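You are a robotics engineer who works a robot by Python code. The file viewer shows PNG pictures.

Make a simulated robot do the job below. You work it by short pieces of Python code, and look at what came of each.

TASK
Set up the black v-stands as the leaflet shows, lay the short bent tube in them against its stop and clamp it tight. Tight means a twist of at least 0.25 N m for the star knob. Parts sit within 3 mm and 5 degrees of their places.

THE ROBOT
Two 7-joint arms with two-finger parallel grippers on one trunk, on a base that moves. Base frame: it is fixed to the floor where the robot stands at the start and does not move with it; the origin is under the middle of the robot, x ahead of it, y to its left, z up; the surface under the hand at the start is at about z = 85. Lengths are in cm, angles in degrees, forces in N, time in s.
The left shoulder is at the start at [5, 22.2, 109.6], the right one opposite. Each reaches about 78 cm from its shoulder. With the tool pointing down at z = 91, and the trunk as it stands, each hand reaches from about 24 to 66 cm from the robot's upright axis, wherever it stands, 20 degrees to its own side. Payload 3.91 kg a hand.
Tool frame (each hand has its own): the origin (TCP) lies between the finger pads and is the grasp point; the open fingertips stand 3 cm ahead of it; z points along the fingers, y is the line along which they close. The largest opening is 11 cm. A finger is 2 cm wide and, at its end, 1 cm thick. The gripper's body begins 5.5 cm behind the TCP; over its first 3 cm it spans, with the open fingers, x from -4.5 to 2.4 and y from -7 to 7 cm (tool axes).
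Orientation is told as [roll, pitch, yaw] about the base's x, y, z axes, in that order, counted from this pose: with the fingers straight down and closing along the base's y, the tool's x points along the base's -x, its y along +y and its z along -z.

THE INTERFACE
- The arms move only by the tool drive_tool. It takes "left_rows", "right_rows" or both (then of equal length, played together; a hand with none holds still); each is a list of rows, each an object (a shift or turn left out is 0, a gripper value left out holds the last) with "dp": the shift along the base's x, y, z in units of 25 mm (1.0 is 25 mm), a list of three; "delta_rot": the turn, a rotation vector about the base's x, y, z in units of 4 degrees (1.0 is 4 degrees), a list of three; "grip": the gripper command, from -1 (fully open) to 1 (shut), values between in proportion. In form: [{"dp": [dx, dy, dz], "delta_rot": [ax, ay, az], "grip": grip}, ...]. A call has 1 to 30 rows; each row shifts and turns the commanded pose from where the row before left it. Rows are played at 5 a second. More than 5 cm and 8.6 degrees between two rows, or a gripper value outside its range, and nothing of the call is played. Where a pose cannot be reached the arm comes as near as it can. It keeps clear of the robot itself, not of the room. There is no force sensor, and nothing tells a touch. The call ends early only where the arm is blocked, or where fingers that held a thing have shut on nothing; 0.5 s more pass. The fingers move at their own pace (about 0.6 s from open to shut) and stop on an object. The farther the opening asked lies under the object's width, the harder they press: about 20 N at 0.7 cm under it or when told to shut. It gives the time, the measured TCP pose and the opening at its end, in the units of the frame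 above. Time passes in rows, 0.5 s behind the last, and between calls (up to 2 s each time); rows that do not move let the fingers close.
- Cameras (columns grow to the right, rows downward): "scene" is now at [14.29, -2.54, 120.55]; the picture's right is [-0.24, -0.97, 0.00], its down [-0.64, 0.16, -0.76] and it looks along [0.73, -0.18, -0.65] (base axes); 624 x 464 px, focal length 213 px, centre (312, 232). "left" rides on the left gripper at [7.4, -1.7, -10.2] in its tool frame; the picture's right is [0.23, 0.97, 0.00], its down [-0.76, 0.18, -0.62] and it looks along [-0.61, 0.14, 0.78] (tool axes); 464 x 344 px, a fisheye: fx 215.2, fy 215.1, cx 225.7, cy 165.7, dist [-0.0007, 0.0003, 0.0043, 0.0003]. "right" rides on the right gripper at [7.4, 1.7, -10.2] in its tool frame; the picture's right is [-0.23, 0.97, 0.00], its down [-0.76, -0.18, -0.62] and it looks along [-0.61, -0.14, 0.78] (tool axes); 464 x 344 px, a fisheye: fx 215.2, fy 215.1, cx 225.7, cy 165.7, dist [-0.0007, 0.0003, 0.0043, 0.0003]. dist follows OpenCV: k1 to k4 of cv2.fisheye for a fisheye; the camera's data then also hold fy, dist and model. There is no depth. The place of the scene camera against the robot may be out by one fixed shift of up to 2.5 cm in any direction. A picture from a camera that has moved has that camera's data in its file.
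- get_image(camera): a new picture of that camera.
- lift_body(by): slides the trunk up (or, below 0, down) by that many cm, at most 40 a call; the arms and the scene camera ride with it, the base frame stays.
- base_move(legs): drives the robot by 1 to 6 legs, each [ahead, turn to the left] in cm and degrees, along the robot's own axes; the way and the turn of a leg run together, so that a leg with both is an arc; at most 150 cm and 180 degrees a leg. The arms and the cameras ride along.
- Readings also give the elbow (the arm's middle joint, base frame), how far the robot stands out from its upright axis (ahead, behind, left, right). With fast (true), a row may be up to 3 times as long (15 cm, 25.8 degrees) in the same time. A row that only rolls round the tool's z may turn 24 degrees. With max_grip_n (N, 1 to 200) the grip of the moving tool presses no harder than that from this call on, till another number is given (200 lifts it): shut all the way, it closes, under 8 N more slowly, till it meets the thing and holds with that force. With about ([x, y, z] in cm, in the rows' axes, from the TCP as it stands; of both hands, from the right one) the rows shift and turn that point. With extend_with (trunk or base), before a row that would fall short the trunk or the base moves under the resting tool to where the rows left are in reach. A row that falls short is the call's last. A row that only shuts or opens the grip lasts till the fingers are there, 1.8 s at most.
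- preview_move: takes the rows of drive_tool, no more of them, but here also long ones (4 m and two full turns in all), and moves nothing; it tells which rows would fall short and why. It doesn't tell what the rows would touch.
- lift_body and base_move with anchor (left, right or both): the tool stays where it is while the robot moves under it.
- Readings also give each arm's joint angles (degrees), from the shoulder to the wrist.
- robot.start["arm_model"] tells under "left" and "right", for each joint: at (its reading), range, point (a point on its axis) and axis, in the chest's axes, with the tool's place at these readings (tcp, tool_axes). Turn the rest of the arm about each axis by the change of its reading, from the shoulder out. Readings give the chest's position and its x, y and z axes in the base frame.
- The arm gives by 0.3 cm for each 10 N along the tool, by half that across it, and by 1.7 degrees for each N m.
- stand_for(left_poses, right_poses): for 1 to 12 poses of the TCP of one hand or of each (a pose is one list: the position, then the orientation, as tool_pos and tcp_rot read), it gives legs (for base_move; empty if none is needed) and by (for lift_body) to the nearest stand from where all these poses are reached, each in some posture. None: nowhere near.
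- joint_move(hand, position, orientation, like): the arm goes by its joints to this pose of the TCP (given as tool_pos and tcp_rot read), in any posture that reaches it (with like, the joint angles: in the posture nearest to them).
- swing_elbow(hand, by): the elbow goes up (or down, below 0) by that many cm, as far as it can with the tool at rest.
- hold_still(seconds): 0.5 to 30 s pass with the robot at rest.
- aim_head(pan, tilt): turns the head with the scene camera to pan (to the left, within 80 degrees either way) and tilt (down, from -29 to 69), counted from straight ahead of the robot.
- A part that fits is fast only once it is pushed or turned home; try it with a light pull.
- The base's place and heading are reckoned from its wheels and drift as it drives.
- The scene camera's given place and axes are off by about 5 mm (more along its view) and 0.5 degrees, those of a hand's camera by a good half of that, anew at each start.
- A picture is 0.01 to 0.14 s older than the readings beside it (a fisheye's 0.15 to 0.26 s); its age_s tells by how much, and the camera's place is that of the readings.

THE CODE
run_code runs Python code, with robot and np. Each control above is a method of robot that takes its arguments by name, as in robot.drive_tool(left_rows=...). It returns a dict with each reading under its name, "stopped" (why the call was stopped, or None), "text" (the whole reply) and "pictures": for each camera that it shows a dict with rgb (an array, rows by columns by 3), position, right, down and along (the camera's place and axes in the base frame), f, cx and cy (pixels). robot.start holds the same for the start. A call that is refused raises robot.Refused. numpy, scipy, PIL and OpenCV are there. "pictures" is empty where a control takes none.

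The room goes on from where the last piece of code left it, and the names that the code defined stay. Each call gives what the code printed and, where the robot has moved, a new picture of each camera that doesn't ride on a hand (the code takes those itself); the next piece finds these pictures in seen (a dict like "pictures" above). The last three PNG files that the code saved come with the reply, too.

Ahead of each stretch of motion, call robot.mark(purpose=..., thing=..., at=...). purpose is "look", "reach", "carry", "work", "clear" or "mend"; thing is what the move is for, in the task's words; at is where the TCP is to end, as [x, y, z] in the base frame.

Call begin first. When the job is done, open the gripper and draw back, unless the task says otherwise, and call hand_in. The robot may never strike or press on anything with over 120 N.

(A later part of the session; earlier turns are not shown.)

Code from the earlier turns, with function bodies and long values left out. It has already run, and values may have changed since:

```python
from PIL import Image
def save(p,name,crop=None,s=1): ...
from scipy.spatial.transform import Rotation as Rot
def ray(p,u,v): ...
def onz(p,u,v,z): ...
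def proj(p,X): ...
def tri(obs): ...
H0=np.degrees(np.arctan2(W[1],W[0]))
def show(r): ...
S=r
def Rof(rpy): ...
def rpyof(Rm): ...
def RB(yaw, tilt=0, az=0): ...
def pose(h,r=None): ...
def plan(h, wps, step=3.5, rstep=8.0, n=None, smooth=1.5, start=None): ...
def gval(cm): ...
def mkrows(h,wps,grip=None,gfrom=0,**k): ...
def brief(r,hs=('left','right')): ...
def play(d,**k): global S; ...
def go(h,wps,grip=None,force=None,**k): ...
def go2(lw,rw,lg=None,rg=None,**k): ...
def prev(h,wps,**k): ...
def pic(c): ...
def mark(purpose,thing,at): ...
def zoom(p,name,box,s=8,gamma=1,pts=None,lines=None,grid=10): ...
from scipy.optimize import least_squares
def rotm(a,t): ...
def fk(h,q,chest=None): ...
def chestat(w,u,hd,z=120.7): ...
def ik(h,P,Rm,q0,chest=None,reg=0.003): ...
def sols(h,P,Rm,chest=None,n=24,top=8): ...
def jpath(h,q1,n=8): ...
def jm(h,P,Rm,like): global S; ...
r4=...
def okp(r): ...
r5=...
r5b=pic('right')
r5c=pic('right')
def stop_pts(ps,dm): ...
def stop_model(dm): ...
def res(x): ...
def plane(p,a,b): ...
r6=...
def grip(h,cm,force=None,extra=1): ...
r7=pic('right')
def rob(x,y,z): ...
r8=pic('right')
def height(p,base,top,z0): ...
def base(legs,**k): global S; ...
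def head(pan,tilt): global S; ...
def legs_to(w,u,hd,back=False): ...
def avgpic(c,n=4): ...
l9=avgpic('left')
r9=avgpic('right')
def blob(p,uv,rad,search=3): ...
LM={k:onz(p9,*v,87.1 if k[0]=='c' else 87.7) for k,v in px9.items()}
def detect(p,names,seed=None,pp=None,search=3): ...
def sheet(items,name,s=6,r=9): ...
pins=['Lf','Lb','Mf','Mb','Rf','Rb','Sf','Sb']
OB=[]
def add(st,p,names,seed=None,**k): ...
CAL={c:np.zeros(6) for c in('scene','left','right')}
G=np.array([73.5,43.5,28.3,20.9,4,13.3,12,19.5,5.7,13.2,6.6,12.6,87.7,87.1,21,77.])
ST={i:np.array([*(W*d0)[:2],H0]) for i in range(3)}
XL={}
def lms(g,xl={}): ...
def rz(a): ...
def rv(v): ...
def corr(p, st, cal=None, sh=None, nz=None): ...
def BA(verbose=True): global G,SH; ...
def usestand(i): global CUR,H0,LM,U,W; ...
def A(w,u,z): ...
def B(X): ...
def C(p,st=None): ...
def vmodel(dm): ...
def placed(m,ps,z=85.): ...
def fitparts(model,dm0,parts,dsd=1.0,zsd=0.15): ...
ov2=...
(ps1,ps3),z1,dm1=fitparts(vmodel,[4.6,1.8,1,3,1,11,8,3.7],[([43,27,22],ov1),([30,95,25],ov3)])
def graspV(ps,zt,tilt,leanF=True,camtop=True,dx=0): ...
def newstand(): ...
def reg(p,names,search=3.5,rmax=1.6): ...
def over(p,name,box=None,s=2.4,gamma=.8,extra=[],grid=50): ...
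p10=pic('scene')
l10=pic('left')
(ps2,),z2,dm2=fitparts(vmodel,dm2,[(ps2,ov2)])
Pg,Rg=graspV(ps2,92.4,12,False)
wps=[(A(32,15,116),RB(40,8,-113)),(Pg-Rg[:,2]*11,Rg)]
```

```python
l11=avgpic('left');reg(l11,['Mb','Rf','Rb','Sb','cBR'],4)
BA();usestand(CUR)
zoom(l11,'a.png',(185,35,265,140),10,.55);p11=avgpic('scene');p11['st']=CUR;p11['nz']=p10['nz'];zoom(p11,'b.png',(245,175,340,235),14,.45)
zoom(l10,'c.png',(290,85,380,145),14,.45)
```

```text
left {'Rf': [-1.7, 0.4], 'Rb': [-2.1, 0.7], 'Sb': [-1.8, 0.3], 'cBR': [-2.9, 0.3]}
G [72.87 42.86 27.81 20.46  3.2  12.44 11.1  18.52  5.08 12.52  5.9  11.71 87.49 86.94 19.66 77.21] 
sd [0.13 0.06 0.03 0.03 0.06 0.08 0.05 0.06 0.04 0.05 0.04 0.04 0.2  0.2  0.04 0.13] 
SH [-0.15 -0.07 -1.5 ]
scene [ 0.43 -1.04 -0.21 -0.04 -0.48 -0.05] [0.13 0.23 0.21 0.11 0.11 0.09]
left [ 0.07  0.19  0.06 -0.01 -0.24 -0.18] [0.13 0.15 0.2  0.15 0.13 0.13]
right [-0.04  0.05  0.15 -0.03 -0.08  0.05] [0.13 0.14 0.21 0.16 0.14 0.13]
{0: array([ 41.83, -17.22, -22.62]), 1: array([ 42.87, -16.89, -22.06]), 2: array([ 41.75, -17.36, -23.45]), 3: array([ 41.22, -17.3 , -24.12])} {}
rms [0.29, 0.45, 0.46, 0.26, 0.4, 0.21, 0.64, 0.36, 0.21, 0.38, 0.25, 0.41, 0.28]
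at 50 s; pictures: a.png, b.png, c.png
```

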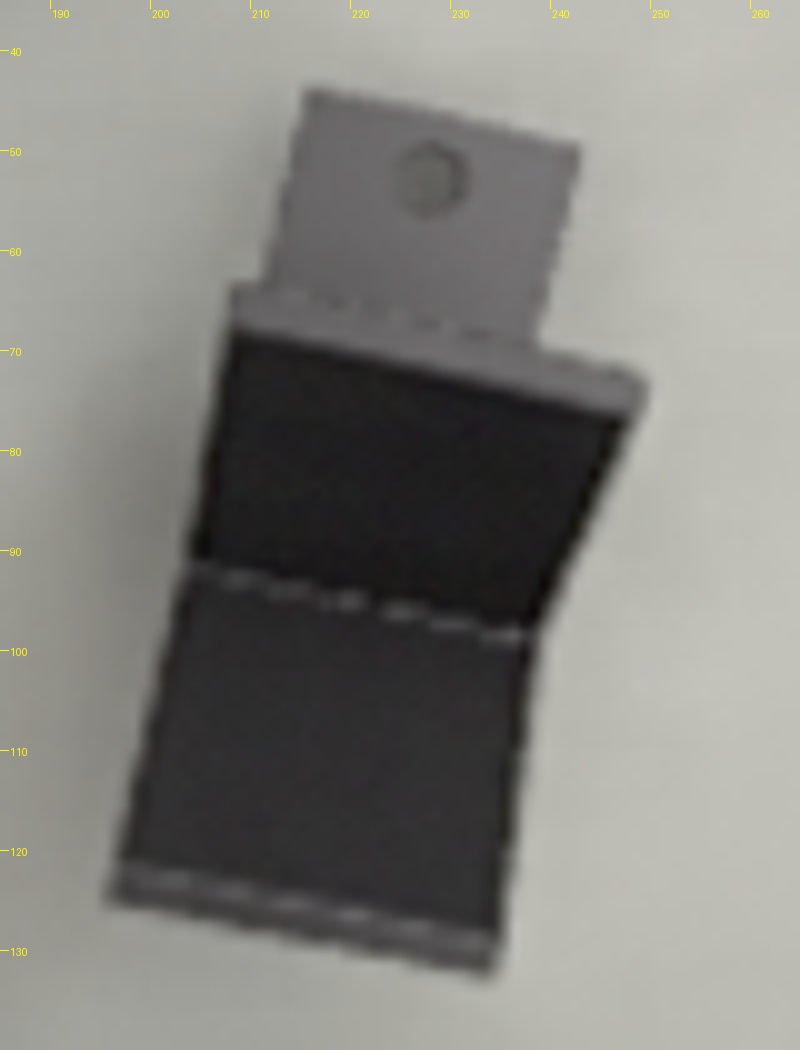

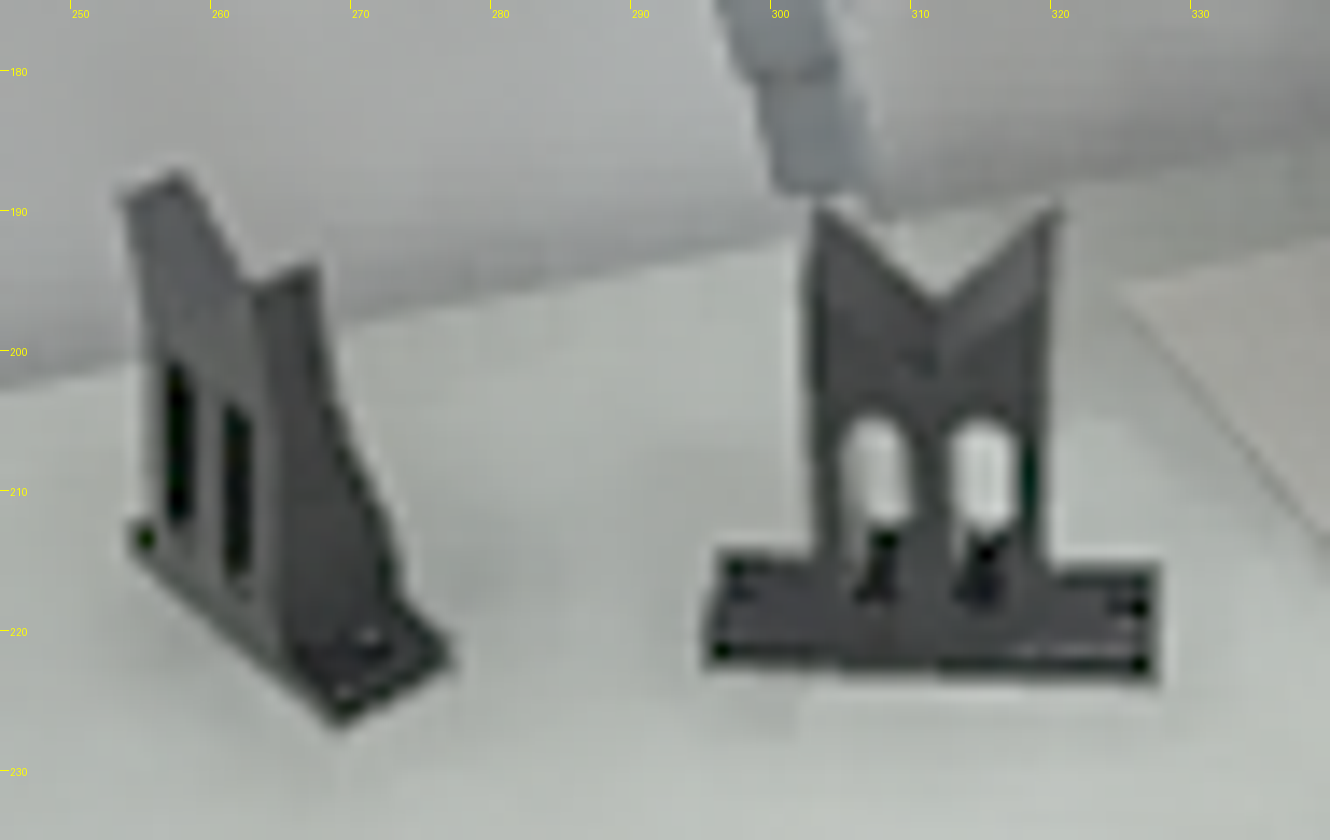

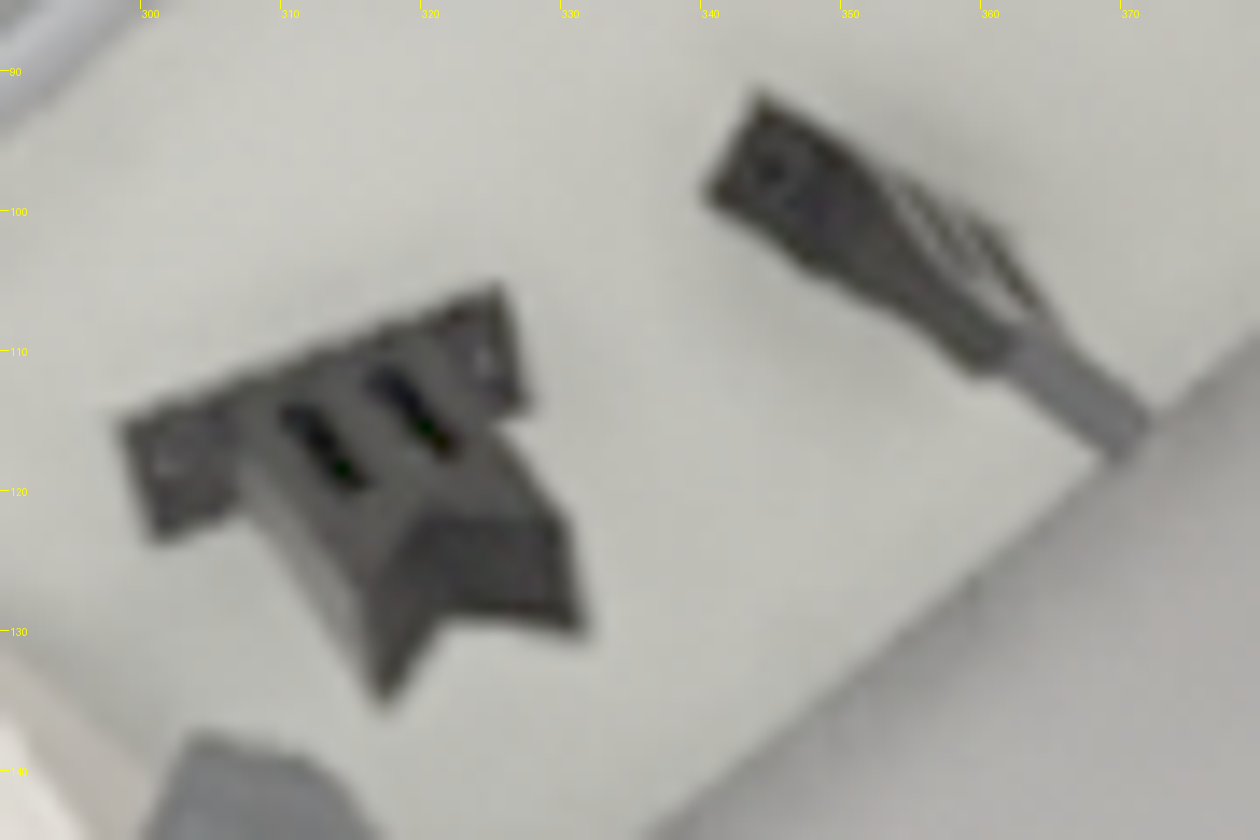

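```python
ov2+=[(l11,dict(fNR1=(215.5,43.3),fNL1=(243.2,49.5),hN=(228,52.8),tNR=(208.2,63),tNL=(250.2,72.3),tFR=(195.3,125.3),tFL=(234.3,133),vR=(203.5,91.3),vL=(238.8,98.8))),
(p10,dict(fFL0=(295,222.7),fNL0=(327.8,224),fFR1=(296.3,214),fNR1=(327.8,215.2),tFR=(303,189.3),tNR=(320.8,189.6),vR=(312,196.5))),
(l10,dict(fNL0=(298,115.3),fFL0=(325.7,105),fNR1=(301,124.3),fFR1=(328,114.3),tNR=(317.2,136),tFR=(332.3,130.7),tFL=(330.3,121.7)))]
def addlm(prefix,ob,P):
    from collections import Counter
    cnt=Counter(k for p,d in ob for k in d)
    for p,d in ob:
        ent=[o for o in OB if o[1] is p]
        if not ent: ent=[[p['st'],p,{}]];OB.append(ent[0])
        for k,uv in d.items():
            if cnt[k]>=2: XL.setdefault(prefix+k,P[k]);ent[0][2][prefix+k]=np.array(uv)
    OB[:]=[o for o in OB if o[2]]
addlm('v2',ov2,placed(vmodel(dm2),ps2,z2));BA();usestand(CUR)
(ps2,),z2,dm2=fitparts(vmodel,dm2,[(ps2,ov2)])
```

```text
G [72.79 42.84 27.8  20.46  3.2  12.43 11.1  18.52  5.08 12.52  5.9  11.71 87.5  86.97 19.64 77.12] 
sd [0.12 0.06 0.03 0.03 0.06 0.09 0.05 0.06 0.04 0.05 0.04 0.04 0.2  0.2  0.04 0.12] 
SH [-0.09  0.06 -1.62]
scene [ 0.46 -1.19 -0.25 -0.1  -0.42 -0.04] [0.12 0.23 0.2  0.1  0.11 0.08]
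left [ 0.17  0.08  0.13 -0.15 -0.32 -0.18] [0.13 0.14 0.2  0.13 0.13 0.12]
right [-0.05  0.04  0.14 -0.04 -0.08  0.11] [0.13 0.14 0.2  0.16 0.14 0.13]
{0: array([ 41.87, -17.2 , -22.64]), 1: array([ 42.87, -16.85, -22.1 ]), 2: array([ 41.78, -17.33, -23.51]), 3: array([ 41.32, -17.41, -24.13])} {'v2fFL0': array([39.19, 18.74, 85.32]), 'v2fNL0': array([35.11,  8.72, 85.18]), 'v2fFR1': array([42.14, 17.44, 86.52]), 'v2fNR1': array([38.31,  7.27, 86.08]), 'v2tFR': array([41.54, 14.86, 96.04]), 'v2tNR': array([39.35,  9.78, 96.06]), 'v2vR': array([40.41, 12.36, 93.49]), 'v2hF': array([40.76, 17.32, 86.21]), 'v2hN': array([37.  ,  8.8 , 86.23]), 'v2tFL': array([38.28, 16.26, 95.97]), 'v2tNL': array([36.07, 11.15, 96.04])}
rms [0.37, 0.5, 0.48, 0.3, 0.42, 0.28, 0.67, 0.42, 0.4, 0.36, 0.31, 0.55, 0.39]
poses [[38.81 13.02 66.96]] z 85.19 dm [ 5.45  1.76  1.01  2.77  1.77 10.84  8.28  4.61] 
res px [-0.3  0.1  0.   0.2  0.   0.   0.  -0.4 -0.2  0.2 -0.1  0.5 -0.4 -0.4  0.2  0.4 -0.1  0.1 -0.2 -0.2  0.5 -0.3 -0.1 -0.   0.5 -0.3  0.1  0.  -0.1
 -0.   0.2  0.1 -0.1 -0.4 -0.4 -0.1  0.2  0.1  0.3  0.2  0.5  0.5  0.1  0.3  0.3  0.3  0.4  0.4  0.1  0.8  0.3  0.4 -0.1  0.4 -0.   0.1  0.2  0.2
 -0.3  0.2  0.4 -0.1  0.2 -0.1 -0.2 -0.1  0.2 -0.1  0.1  0.2 -0.1  0.1 -0.1  0.1  0.1  0.1  0.   0.1 -0.1  0.3 -0.1  0.1 -0.3  0.  -0.2  0.2  0.
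  0.5  0.4  0.4 -0.   0.6  0.2  0.2  0.5  0.1]
at 50 s; pictures: none, as the robot has not moved
```

```python
Pg,Rg=graspV(ps2,92.6,12,False)
mark('reach','thick black v-stand',Pg)
go('left',[(Pg-Rg[:,2]*7,Rg),(Pg,Rg)],step=2.2,smooth=.5)
l12=pic('left');l12['st']=CUR;over(l12,'l.png',(130,20,330,220),5,.55,extra=placed(vmodel(dm2),ps2,z2).values(),grid=10)
```

```text
t 51.6 stopped: None
  left B [38.64 12.95 92.63] rot [0.0, 12.1, 42.7] yawB 66.8 open 6.99 q [93.3, 53.0, -119.9, 53.8, -60.3, 62.9, -58.9] elbB [ 24.5   38.92 120.55]
at 52 s; pictures: scene, l.png
```

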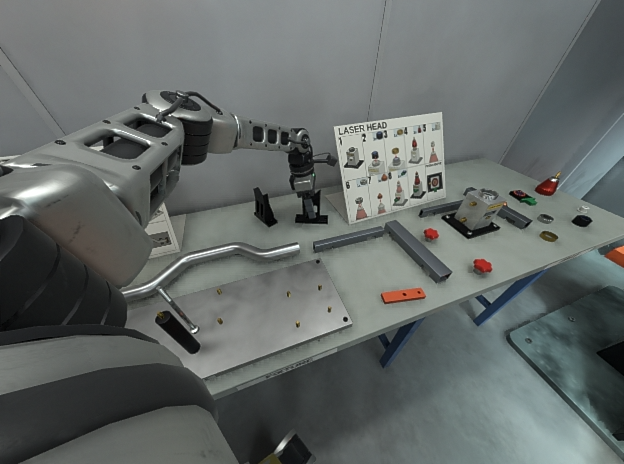

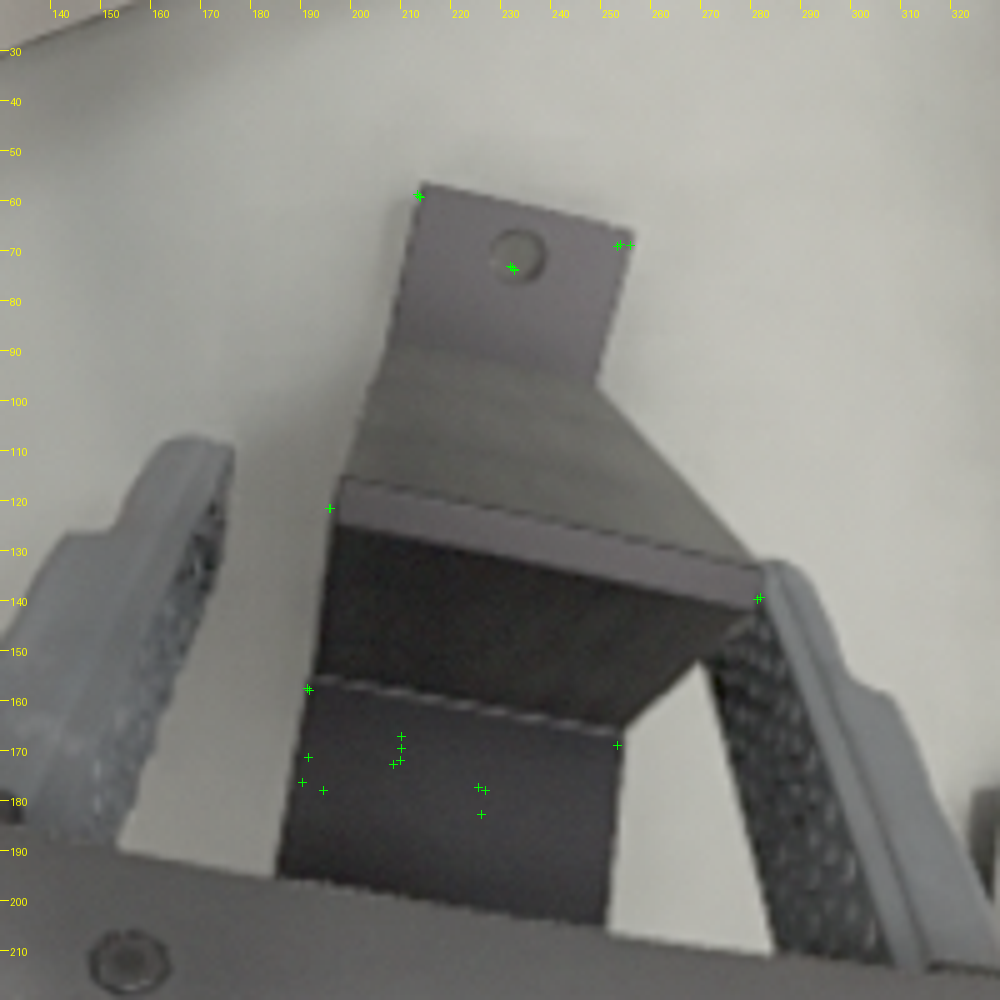

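```python
l12=avgpic('left');l12['st']=CUR
grip('left',0)
l13=avgpic('left');l13['st']=CUR
a=np.array(zoom(l12,None,(180,45,295,180),7,.55));b=np.array(zoom(l13,None,(180,45,295,180),7,.55));Image.fromarray(np.hstack([a,b])).save('a.png')
over(l12,'l.png',(300,60,464,240),5,.8)
```

```text
t 52.3 stopped: None
  left B [38.62 12.92 92.54] rot [0.1, 12.1, 42.9] yawB 67.0 open 3.6 q [93.3, 53.0, -119.9, 53.8, -60.4, 62.8, -58.8] elbB [ 24.5   38.92 120.55]
at 52 s; pictures: scene, a.png, l.png
```

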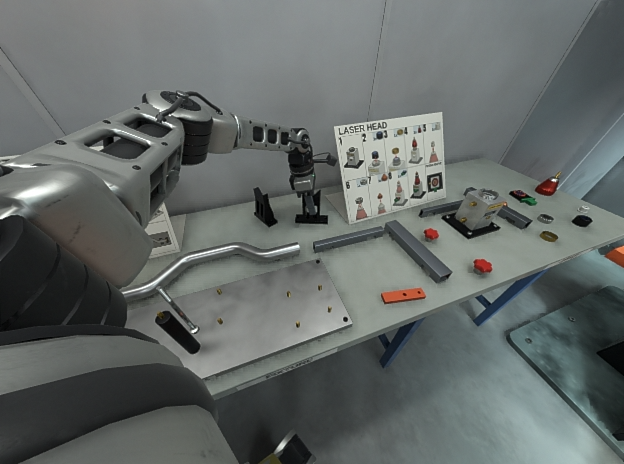

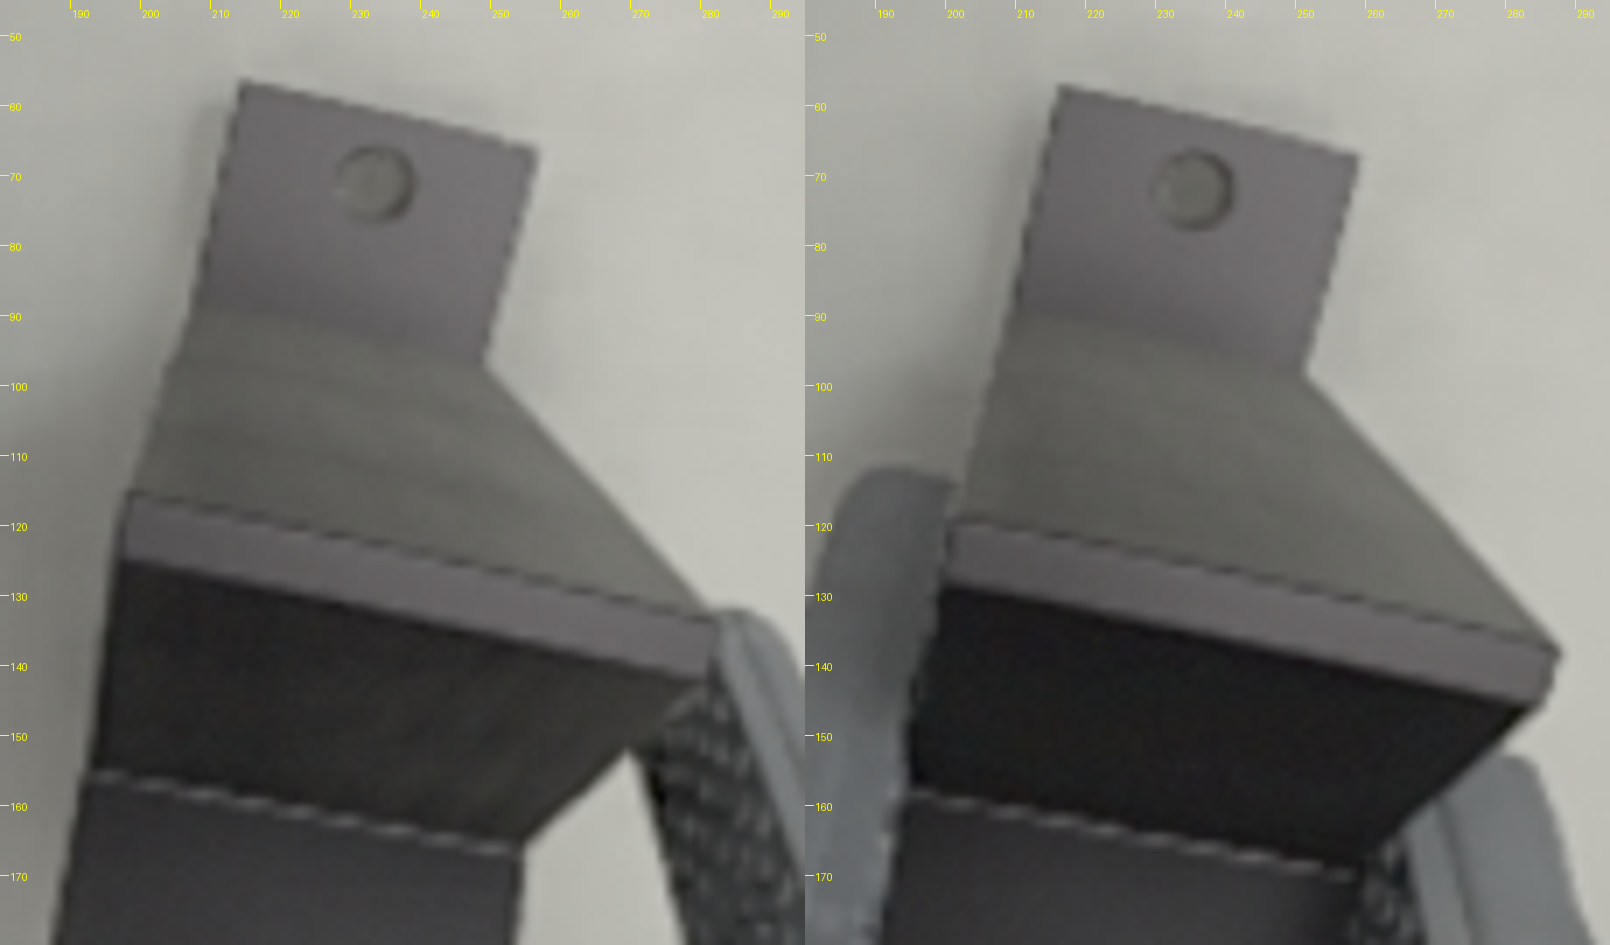

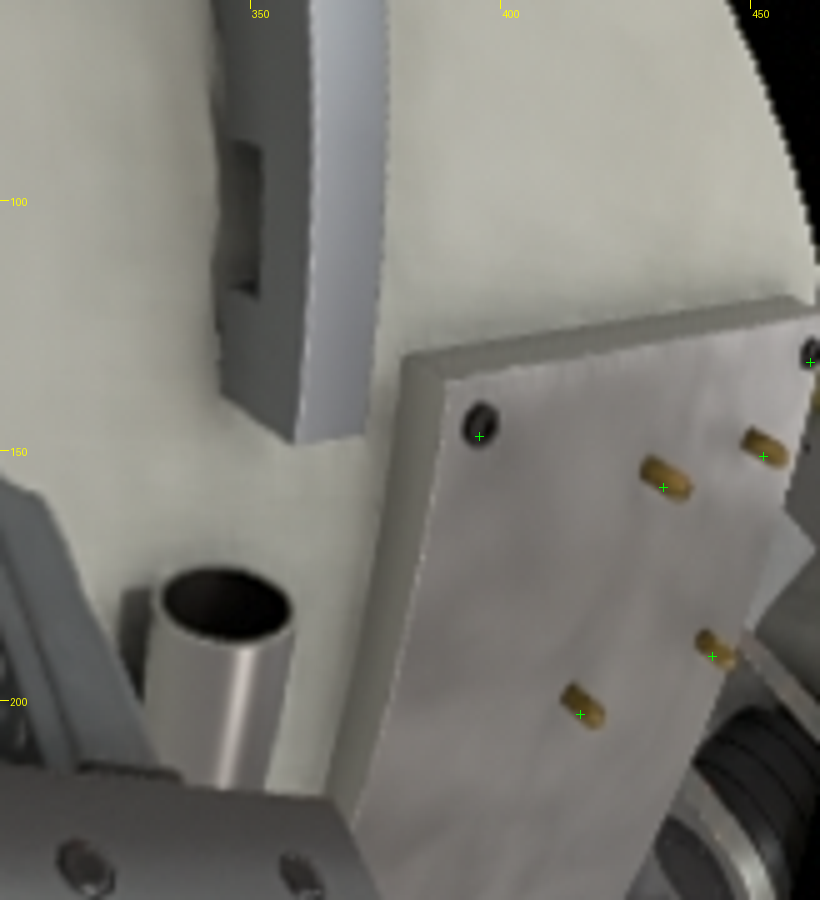

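```python
NS=np.array([.07,.07,.07,.1,.1,.1])
reg(l12,['Rb','Sb','cBR'],3.5)
ov2+=[(l12,dict(fNR1=(214.2,56),fNL1=(257,66),hN=(233.4,71.2),tNR=(198,114.7),tNL=(283,133.7),vR=(192.3,155.3),vL=(254.6,166.5)))]
addlm('v2',ov2,placed(vmodel(dm2),ps2,z2));BA();usestand(CUR)
(ps2,),z2,dm2=fitparts(vmodel,dm2,[(ps2,ov2)])
def camtool(ps):
    o=[];M=[]
    for p in ps:
        corr(p,CUR);P,Rm=p['tool'];o.append(Rm.T@(p['position']-P));M.append(Rm.T@p['M'])
    print(np.array(o));return np.mean(o,0),Rot.from_matrix(M).mean().as_matrix()
CT={'left':camtool([l9,l10,l11,l12,l13]),'right':camtool([r4,r5,r6,r7,r8,r9])}
def Ctool(p):
    o,M=CT[p['cam']];c=CAL[p['cam']];q=dict(p);M2=M@rv(c[3:]);q.update(position=o+M@c[:3],right=M2[:,0],down=M2[:,1],along=M2[:,2]);return q
def toolF(p):
    # tool pose in the plate frame, as the registered picture gives it
    q=C(p);t=Ctool(p);Mq=np.array([q['right'],q['down'],q['along']]).T;Mt=np.array([t['right'],t['down'],t['along']]).T
    Rm=Mq@Mt.T;return q['position']-Rm@t['position'],Rm
def toolB(h):
    P,Rm=pose(h);return B(P),rz(-H0)@Rm
def inhand(p,m,d,T0,sp=(.3,.3,.15),sr=(.3,.3,.4)):
    q=Ctool(p)
    def T(x): return T0[0]+T0[1]@x[:3],T0[1]@rv(x[3:])
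    def f(x):
        t,Rm=T(x);return np.concatenate([((proj(q,np.array([t+Rm@m[k] for k in d]))-np.array(list(d.values())))/.4).ravel(),x[:3]/sp,x[3:]/sr])
    s=least_squares(f,np.zeros(6));print('inhand corr',s.x,'res',(s.fun[:-6]*.4).round(1));return T(s.x)
def T0of(h,ps,z):
    P,Rm=toolB(h);return Rm.T@(np.array([ps[0],ps[1],z])-P),Rm.T@rz(ps[2])
d13=dict(fNR1=(216.3,56.9),fNL1=(259.3,67),hN=(235.5,72),tNR=(200.7,118.5),tNL=(288.3,138),vR=(194.3,158),vL=(258,169.8))
T2_0=T0of('left',ps2,z2);T2=inhand(l13,vmodel(dm2),d13,T2_0);print(T2)
def target(T,ps,z):
    Rm=rz(ps[2])@T[1].T;P=np.array([ps[0],ps[1],z])-Rm@T[0];return A(*P),rz(H0)@Rm
PL=[(G[4]+G[5])/2,G[0],180]
for hd in (15,30):
    print(hd);o=sols('left',*target(T2,PL,87),chestat(-26.4,39.4,hd),n=6,top=3);o=sols('left',*target(T2,PL,107),chestat(-26.4,39.4,hd),n=6,top=3)
```

```text
left {'Rb': [0.4, -1.7], 'Sb': [0.4, -1.8], 'cBR': [0.2, -2.2]}
G [72.83 42.86 27.81 20.46  3.2  12.43 11.1  18.52  5.08 12.52  5.9  11.71 87.47 86.94 19.65 77.18] 
sd [0.12 0.06 0.03 0.02 0.06 0.09 0.05 0.06 0.04 0.04 0.04 0.04 0.21 0.21 0.04 0.12] 
SH [-0.09  0.07 -1.48]
scene [ 0.43 -1.11 -0.17 -0.12 -0.37 -0.01] [0.13 0.26 0.23 0.1  0.12 0.1 ]
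left [ 0.1   0.17  0.18 -0.09 -0.29 -0.1 ] [0.12 0.14 0.2  0.13 0.12 0.13]
right [-0.04  0.05  0.18 -0.04 -0.11  0.15] [0.14 0.15 0.21 0.16 0.14 0.14]
{0: array([ 41.9 , -17.19, -22.7 ]), 1: array([ 42.93, -16.82, -22.16]), 2: array([ 41.76, -17.32, -23.56]), 3: array([ 41.32, -17.44, -24.18])} {'v2fFL0': array([39.2 , 18.74, 85.3 ]), 'v2fNL0': array([35.12,  8.71, 85.16]), 'v2fFR1': array([42.15, 17.44, 86.49]), 'v2fNR1': array([38.3 ,  7.27, 86.07]), 'v2tFR': array([41.53, 14.86, 96.04]), 'v2tNR': array([39.32,  9.77, 95.99]), 'v2vR': array([40.42, 12.39, 93.55]), 'v2hF': array([40.77, 17.32, 86.19]), 'v2hN': array([37.  ,  8.8 , 86.23]), 'v2tFL': array([38.28, 16.25, 95.96]), 'v2tNL': array([36.08, 11.16, 95.96]), 'v2fNL1': array([35.04,  8.65, 86.3 ]), 'v2vL': array([37.21, 13.69, 93.65])}
rms [0.42, 0.48, 0.47, 0.29, 0.35, 0.27, 0.61, 0.39, 0.37, 0.37, 0.34, 0.5, 0.58, 0.33]
poses [[38.8  13.02 66.92]] z 85.18 dm [ 5.48  1.77  1.    2.78  1.75 10.82  8.42  4.6 ] 
res px [-0.4  0.1  0.2  0.2  0.  -0.   0.1 -0.4 -0.2  0.3  0.   0.6 -0.3 -0.8  0.3  0.4 -0.   0.1 -0.2 -0.2  0.4 -0.3 -0.1  0.   0.5 -0.3  0.  -0.  -0.2
 -0.   0.2  0.  -0.2 -0.4 -0.6 -0.   0.1  0.1  0.3  0.3  0.8 -0.   0.2  0.4  0.2  0.3  0.4  0.4  0.1  0.8  0.2  0.2  0.   0.2 -0.   0.1  0.5 -0.2
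 -0.3 -0.2  0.5  0.   0.   0.  -0.1  0.   0.3  0.1  0.1  0.2 -0.   0.1 -0.1  0.1  0.2  0.   0.   0.1  0.   0.3 -0.1 -0.3 -0.3 -0.  -0.2  0.1 -0.
  0.5  0.4  0.4 -0.1  0.5  0.2  0.   0.5  0.   0.2  0.2 -0.1  0.3  0.  -0.1 -0.1  0.5 -0.2  0.  -0.1 -0.7  0.2 -0.1]
[[  7.28  -1.78 -10.19]
 [  7.22  -1.87 -10.1 ]
 [  7.3   -1.79 -10.14]
 [  7.32  -1.79 -10.22]
 [  7.25  -1.66 -10.33]]
[[  7.36   1.68 -10.32]
 [  7.31   1.73 -10.31]
 [  7.3    1.58 -10.33]
 [  7.28   1.54 -10.36]
 [  7.3    1.57 -10.27]
 [  7.26   1.81 -10.37]]
inhand corr [-0.06  0.15  0.16  0.07  0.07  0.02] res [-0.1 -0.2  0.1  0.1  0.  -0.   0.2  0.1 -0.2 -0.2 -0.1 -0.   0.1  0.2]
(array([-1.56, -0.03,  7.02]), array([[-0.98, -0.  ,  0.21],
       [-0.  ,  1.  ,  0.  ],
       [-0.21,  0.  , -0.98]]))
15
0 27 [  96.   59. -114.  117. -105.   64.   47.] elb [-17.  90. 122.]
5 16 [  34.   48.  -36.  117. -126.   99.   31.] elb [-20.  86. 104.]
4 0 [-66. 128.  44. 117. -99.  51.  50.] elb [-15.  89. 127.]
0 30 [ 132.   57. -117.  114.  -74.   80.   38.] elb [-20.  89. 132.]
4 18 [-48. 123.  64. 114. -74.  81.  38.] elb [-20.  89. 132.]
5 0 [ 74.  51. -45. 114. -95. 115.  41.] elb [-14.  89. 117.]
30
0 31 [  99.   34. -116.  103.  -96.   58.   40.] elb [-19.  87. 124.]
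5 13 [  46.   27.  -47.  103. -131.  102.   22.] elb [-22.  82. 103.]
1 0 [ 120.   17. -147.  103.  -73.   32.   37.] elb [-15.  81. 133.]
0 26 [ 131.   31. -121.  100.  -62.   68.   27.] elb [-23.  84. 137.]
5 0 [  78.   28.  -50.  100. -104.  115.   33.] elb [-16.  85. 116.]
1 0 [ 148.   16. -147.  100.  -36.   51.   11.] elb [-22.  76. 144.]
at 52 s; pictures: none, as the robot has not moved
```

```python
print(l12['position'],l13['position'],r5['position'],r5b['position'],r5c['position'],r6['position'],r7['position'])
for o in OB: print(o[1]['cam'],o[1]['nz'])
P,Rm=pose('left')
mark('carry','thick black v-stand',target(T2,PL,87)[0])
# after a 87 degree base turn the hand is to hang over the left pins
rb=B([*S['robot x, y, heading'][:2],0]);turn=87
pc=rb+rz(-turn)@(np.array([PL[0],PL[1]+1,0])-rb)
wps=[(P+[0,0,5],Rm),target(T2,[30,11,78],104),target(T2,[pc[0],pc[1],180-turn],106.5)]
print(pc)
r=prev('left',wps)
```

```text
[ 79.41 -26.11 104.16] [ 79.39 -25.99 104.16] [ 65.29 -78.01 114.17] [ 65.27 -78.01 114.18] [ 65.27 -78.01 114.18] [ 64.13 -74.38 108.77] [ 64.   -74.33 108.81]
scene [ 0.02 -0.    0.04 -0.02 -0.   -0.02]
left [ 0.   -0.   -0.05  0.06 -0.01  0.01]
right [-0.02 -0.01  0.    0.01 -0.02  0.01]
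scene [ 0.04  0.01 -0.   -0.01  0.01  0.04]
scene [-0.06  0.02 -0.04 -0.06 -0.    0.  ]
scene [-0.01 -0.02 -0.01  0.05 -0.02  0.02]
left [-0.03  0.06  0.03 -0.12 -0.06 -0.05]
right [ 0.03 -0.   -0.    0.02  0.03 -0.  ]
scene [-0.    0.   -0.02  0.01 -0.04 -0.01]
right [-0.02  0.02  0.01 -0.03 -0.03  0.01]
scene [ 0.02 -0.03  0.04  0.02  0.02 -0.02]
left [ 0.01  0.   -0.05  0.02  0.04  0.03]
left [ 0.04 -0.16  0.06  0.04 -0.02 -0.02]
left [-0.02  0.08  0.02 -0.03  0.01  0.01]
[9.39 6.34 0.  ]
14 every row is in reach
at 52 s; pictures: scene
```

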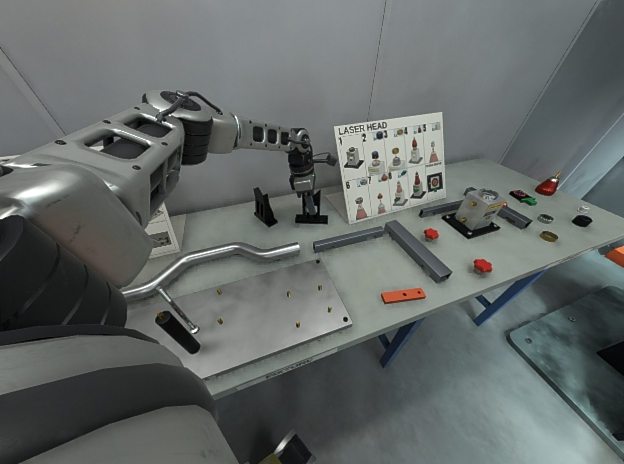

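```python
go('left',wps,step=3)
base([[0,turn]]);head(8,52);newstand()
p14=avgpic('scene');l14=avgpic('left');r14=avgpic('right')
over(p14,'a.png');over(l14,'l.png',(0,0,464,240),3.2);over(r14,'r.png',(0,0,464,240),3.2)
```

```text
t 56.0 stopped: None
  left B [  9.49   6.29 113.81] rot [0.1, 11.3, 69.1] yawB 93.3 open 3.6 q [130.9, 39.3, -120.8, 103.1, -66.1, 71.7, 29.4] elbB [ 19.39  36.91 135.82]
base [-26.84  38.99   0.  ] 25.8 [53.6, 29.3, 47.0, 57.9]
t 60.2 stopped: None
  left B [  7.75  73.75 113.75] rot [0.2, 11.4, 156.4] yawB 180.6 open 3.6 q [130.8, 39.4, -120.7, 103.2, -66.3, 71.6, 29.4] elbB [-22.24  85.21 135.67]
  right B [ 21.41  26.89 117.03] rot [0.0, 24.6, -143.6] yawB -119.4 open 3.19 q [59.6, 76.9, -25.8, 119.3, -81.1, 98.6, 6.2] elbB [  7.02  -1.29 118.32]
at 62 s; pictures: scene, a.png, l.png, r.png
```

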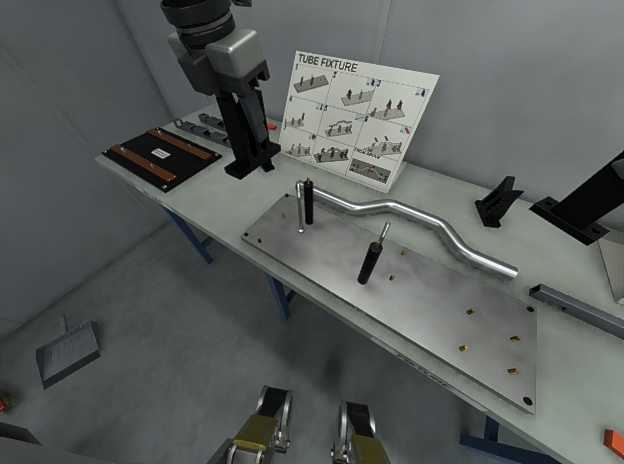

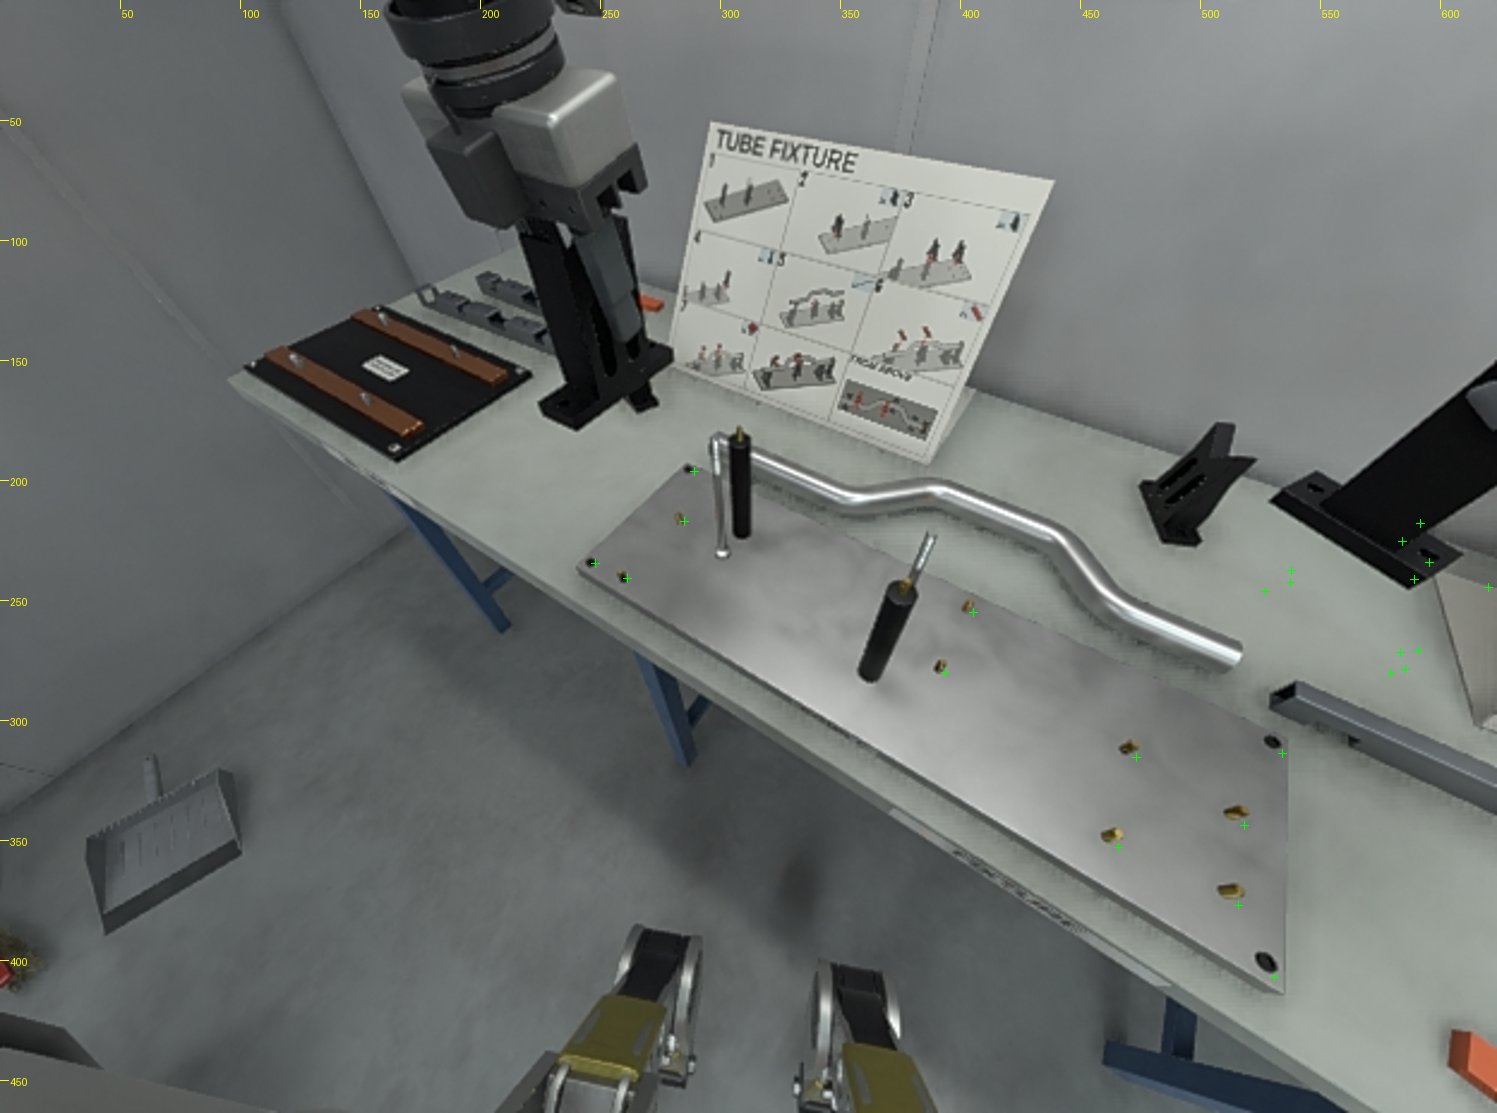

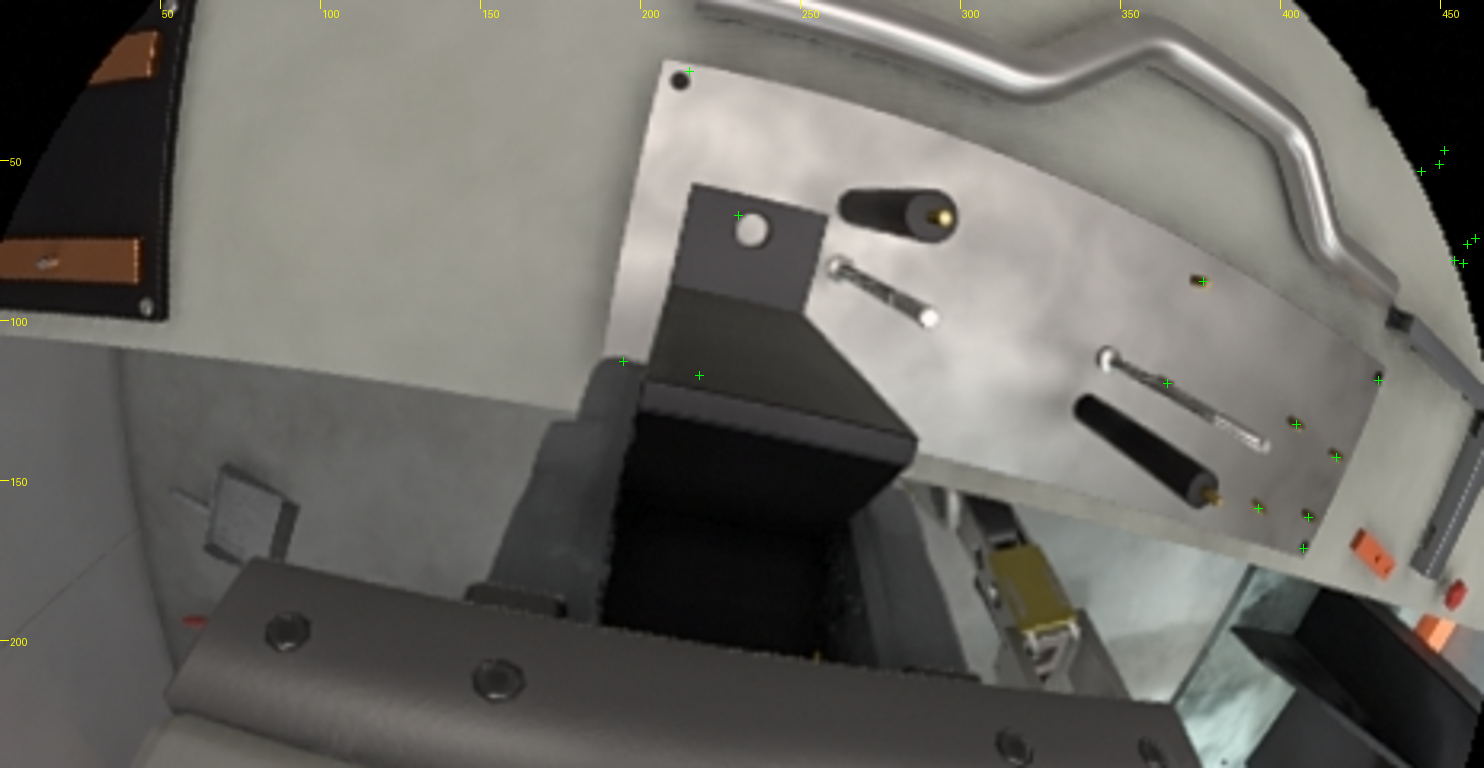

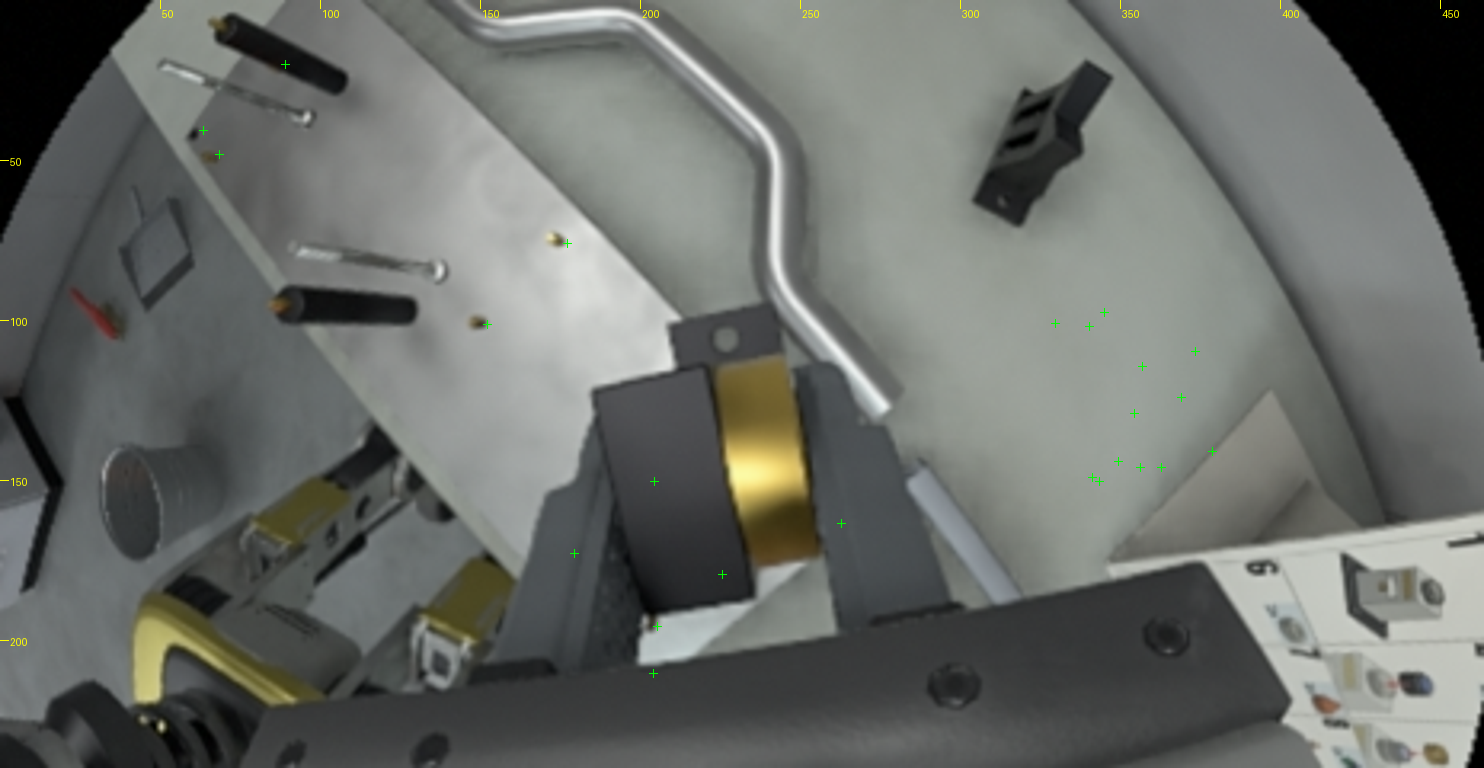

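```python
def coarse(p,d):
    p['st']=CUR
    s=least_squares(lambda x:(proj(corr(p,x),np.array([LM[k] for k in d]))-np.array(list(d.values()))).ravel(),ST[CUR]);ST[CUR]=s.x;usestand(CUR)
coarse(p14,dict(cFR=(527.5,400.8),cFL=(246,234.5),cBR=(530,309)))
reg(p14,pins+['cFR','cFL','cBR','cBL'],2);reg(l14,['cBL','Mb','Rb','Rf','Sb','Sf'],2);reg(r14,['Mb','Mf','Lf'],2)
BA(False);usestand(CUR);print(G,ST[CUR])
zoom(l14,'a.png',(250,45,410,170),9,.8);zoom(p14,'b.png',(285,168,400,292),8,.8);zoom(r14,'c.png',(40,0,150,110),9,.8)
```

```text
scene {'Lf': [-0.1, -0.1], 'Lb': [-0.1, -0.4], 'Mf': [0.2, 0.1], 'Mb': [0.4, -0.0], 'Rf': [-0.6, 0.0], 'Rb': [0.2, 0.2], 'Sf': [0.5, 0.3], 'Sb': [0.5, 0.2], 'cFR': [0.4, 0.5], 'cFL': [-0.0, -0.2], 'cBR': [0.6, 0.3], 'cBL': [0.1, -0.3]}
left {'cBL': [1.6, 2.6], 'Mb': [0.7, 2.1], 'Rb': [0.5, 1.9], 'Rf': [0.8, 1.4], 'Sb': [0.4, 1.6], 'Sf': [0.8, 1.7]}
right {'Mb': [-1.8, 2.3], 'Mf': [-2.2, 2.2], 'Lf': [-1.7, 1.5]}
[72.81 42.84 27.82 20.46  3.2  12.44 11.08 18.51  5.09 12.51  5.9  11.71 87.56 87.03 19.63 77.12] [ 41.91 -17.41 -23.39]
at 62 s; pictures: a.png, b.png, c.png
```

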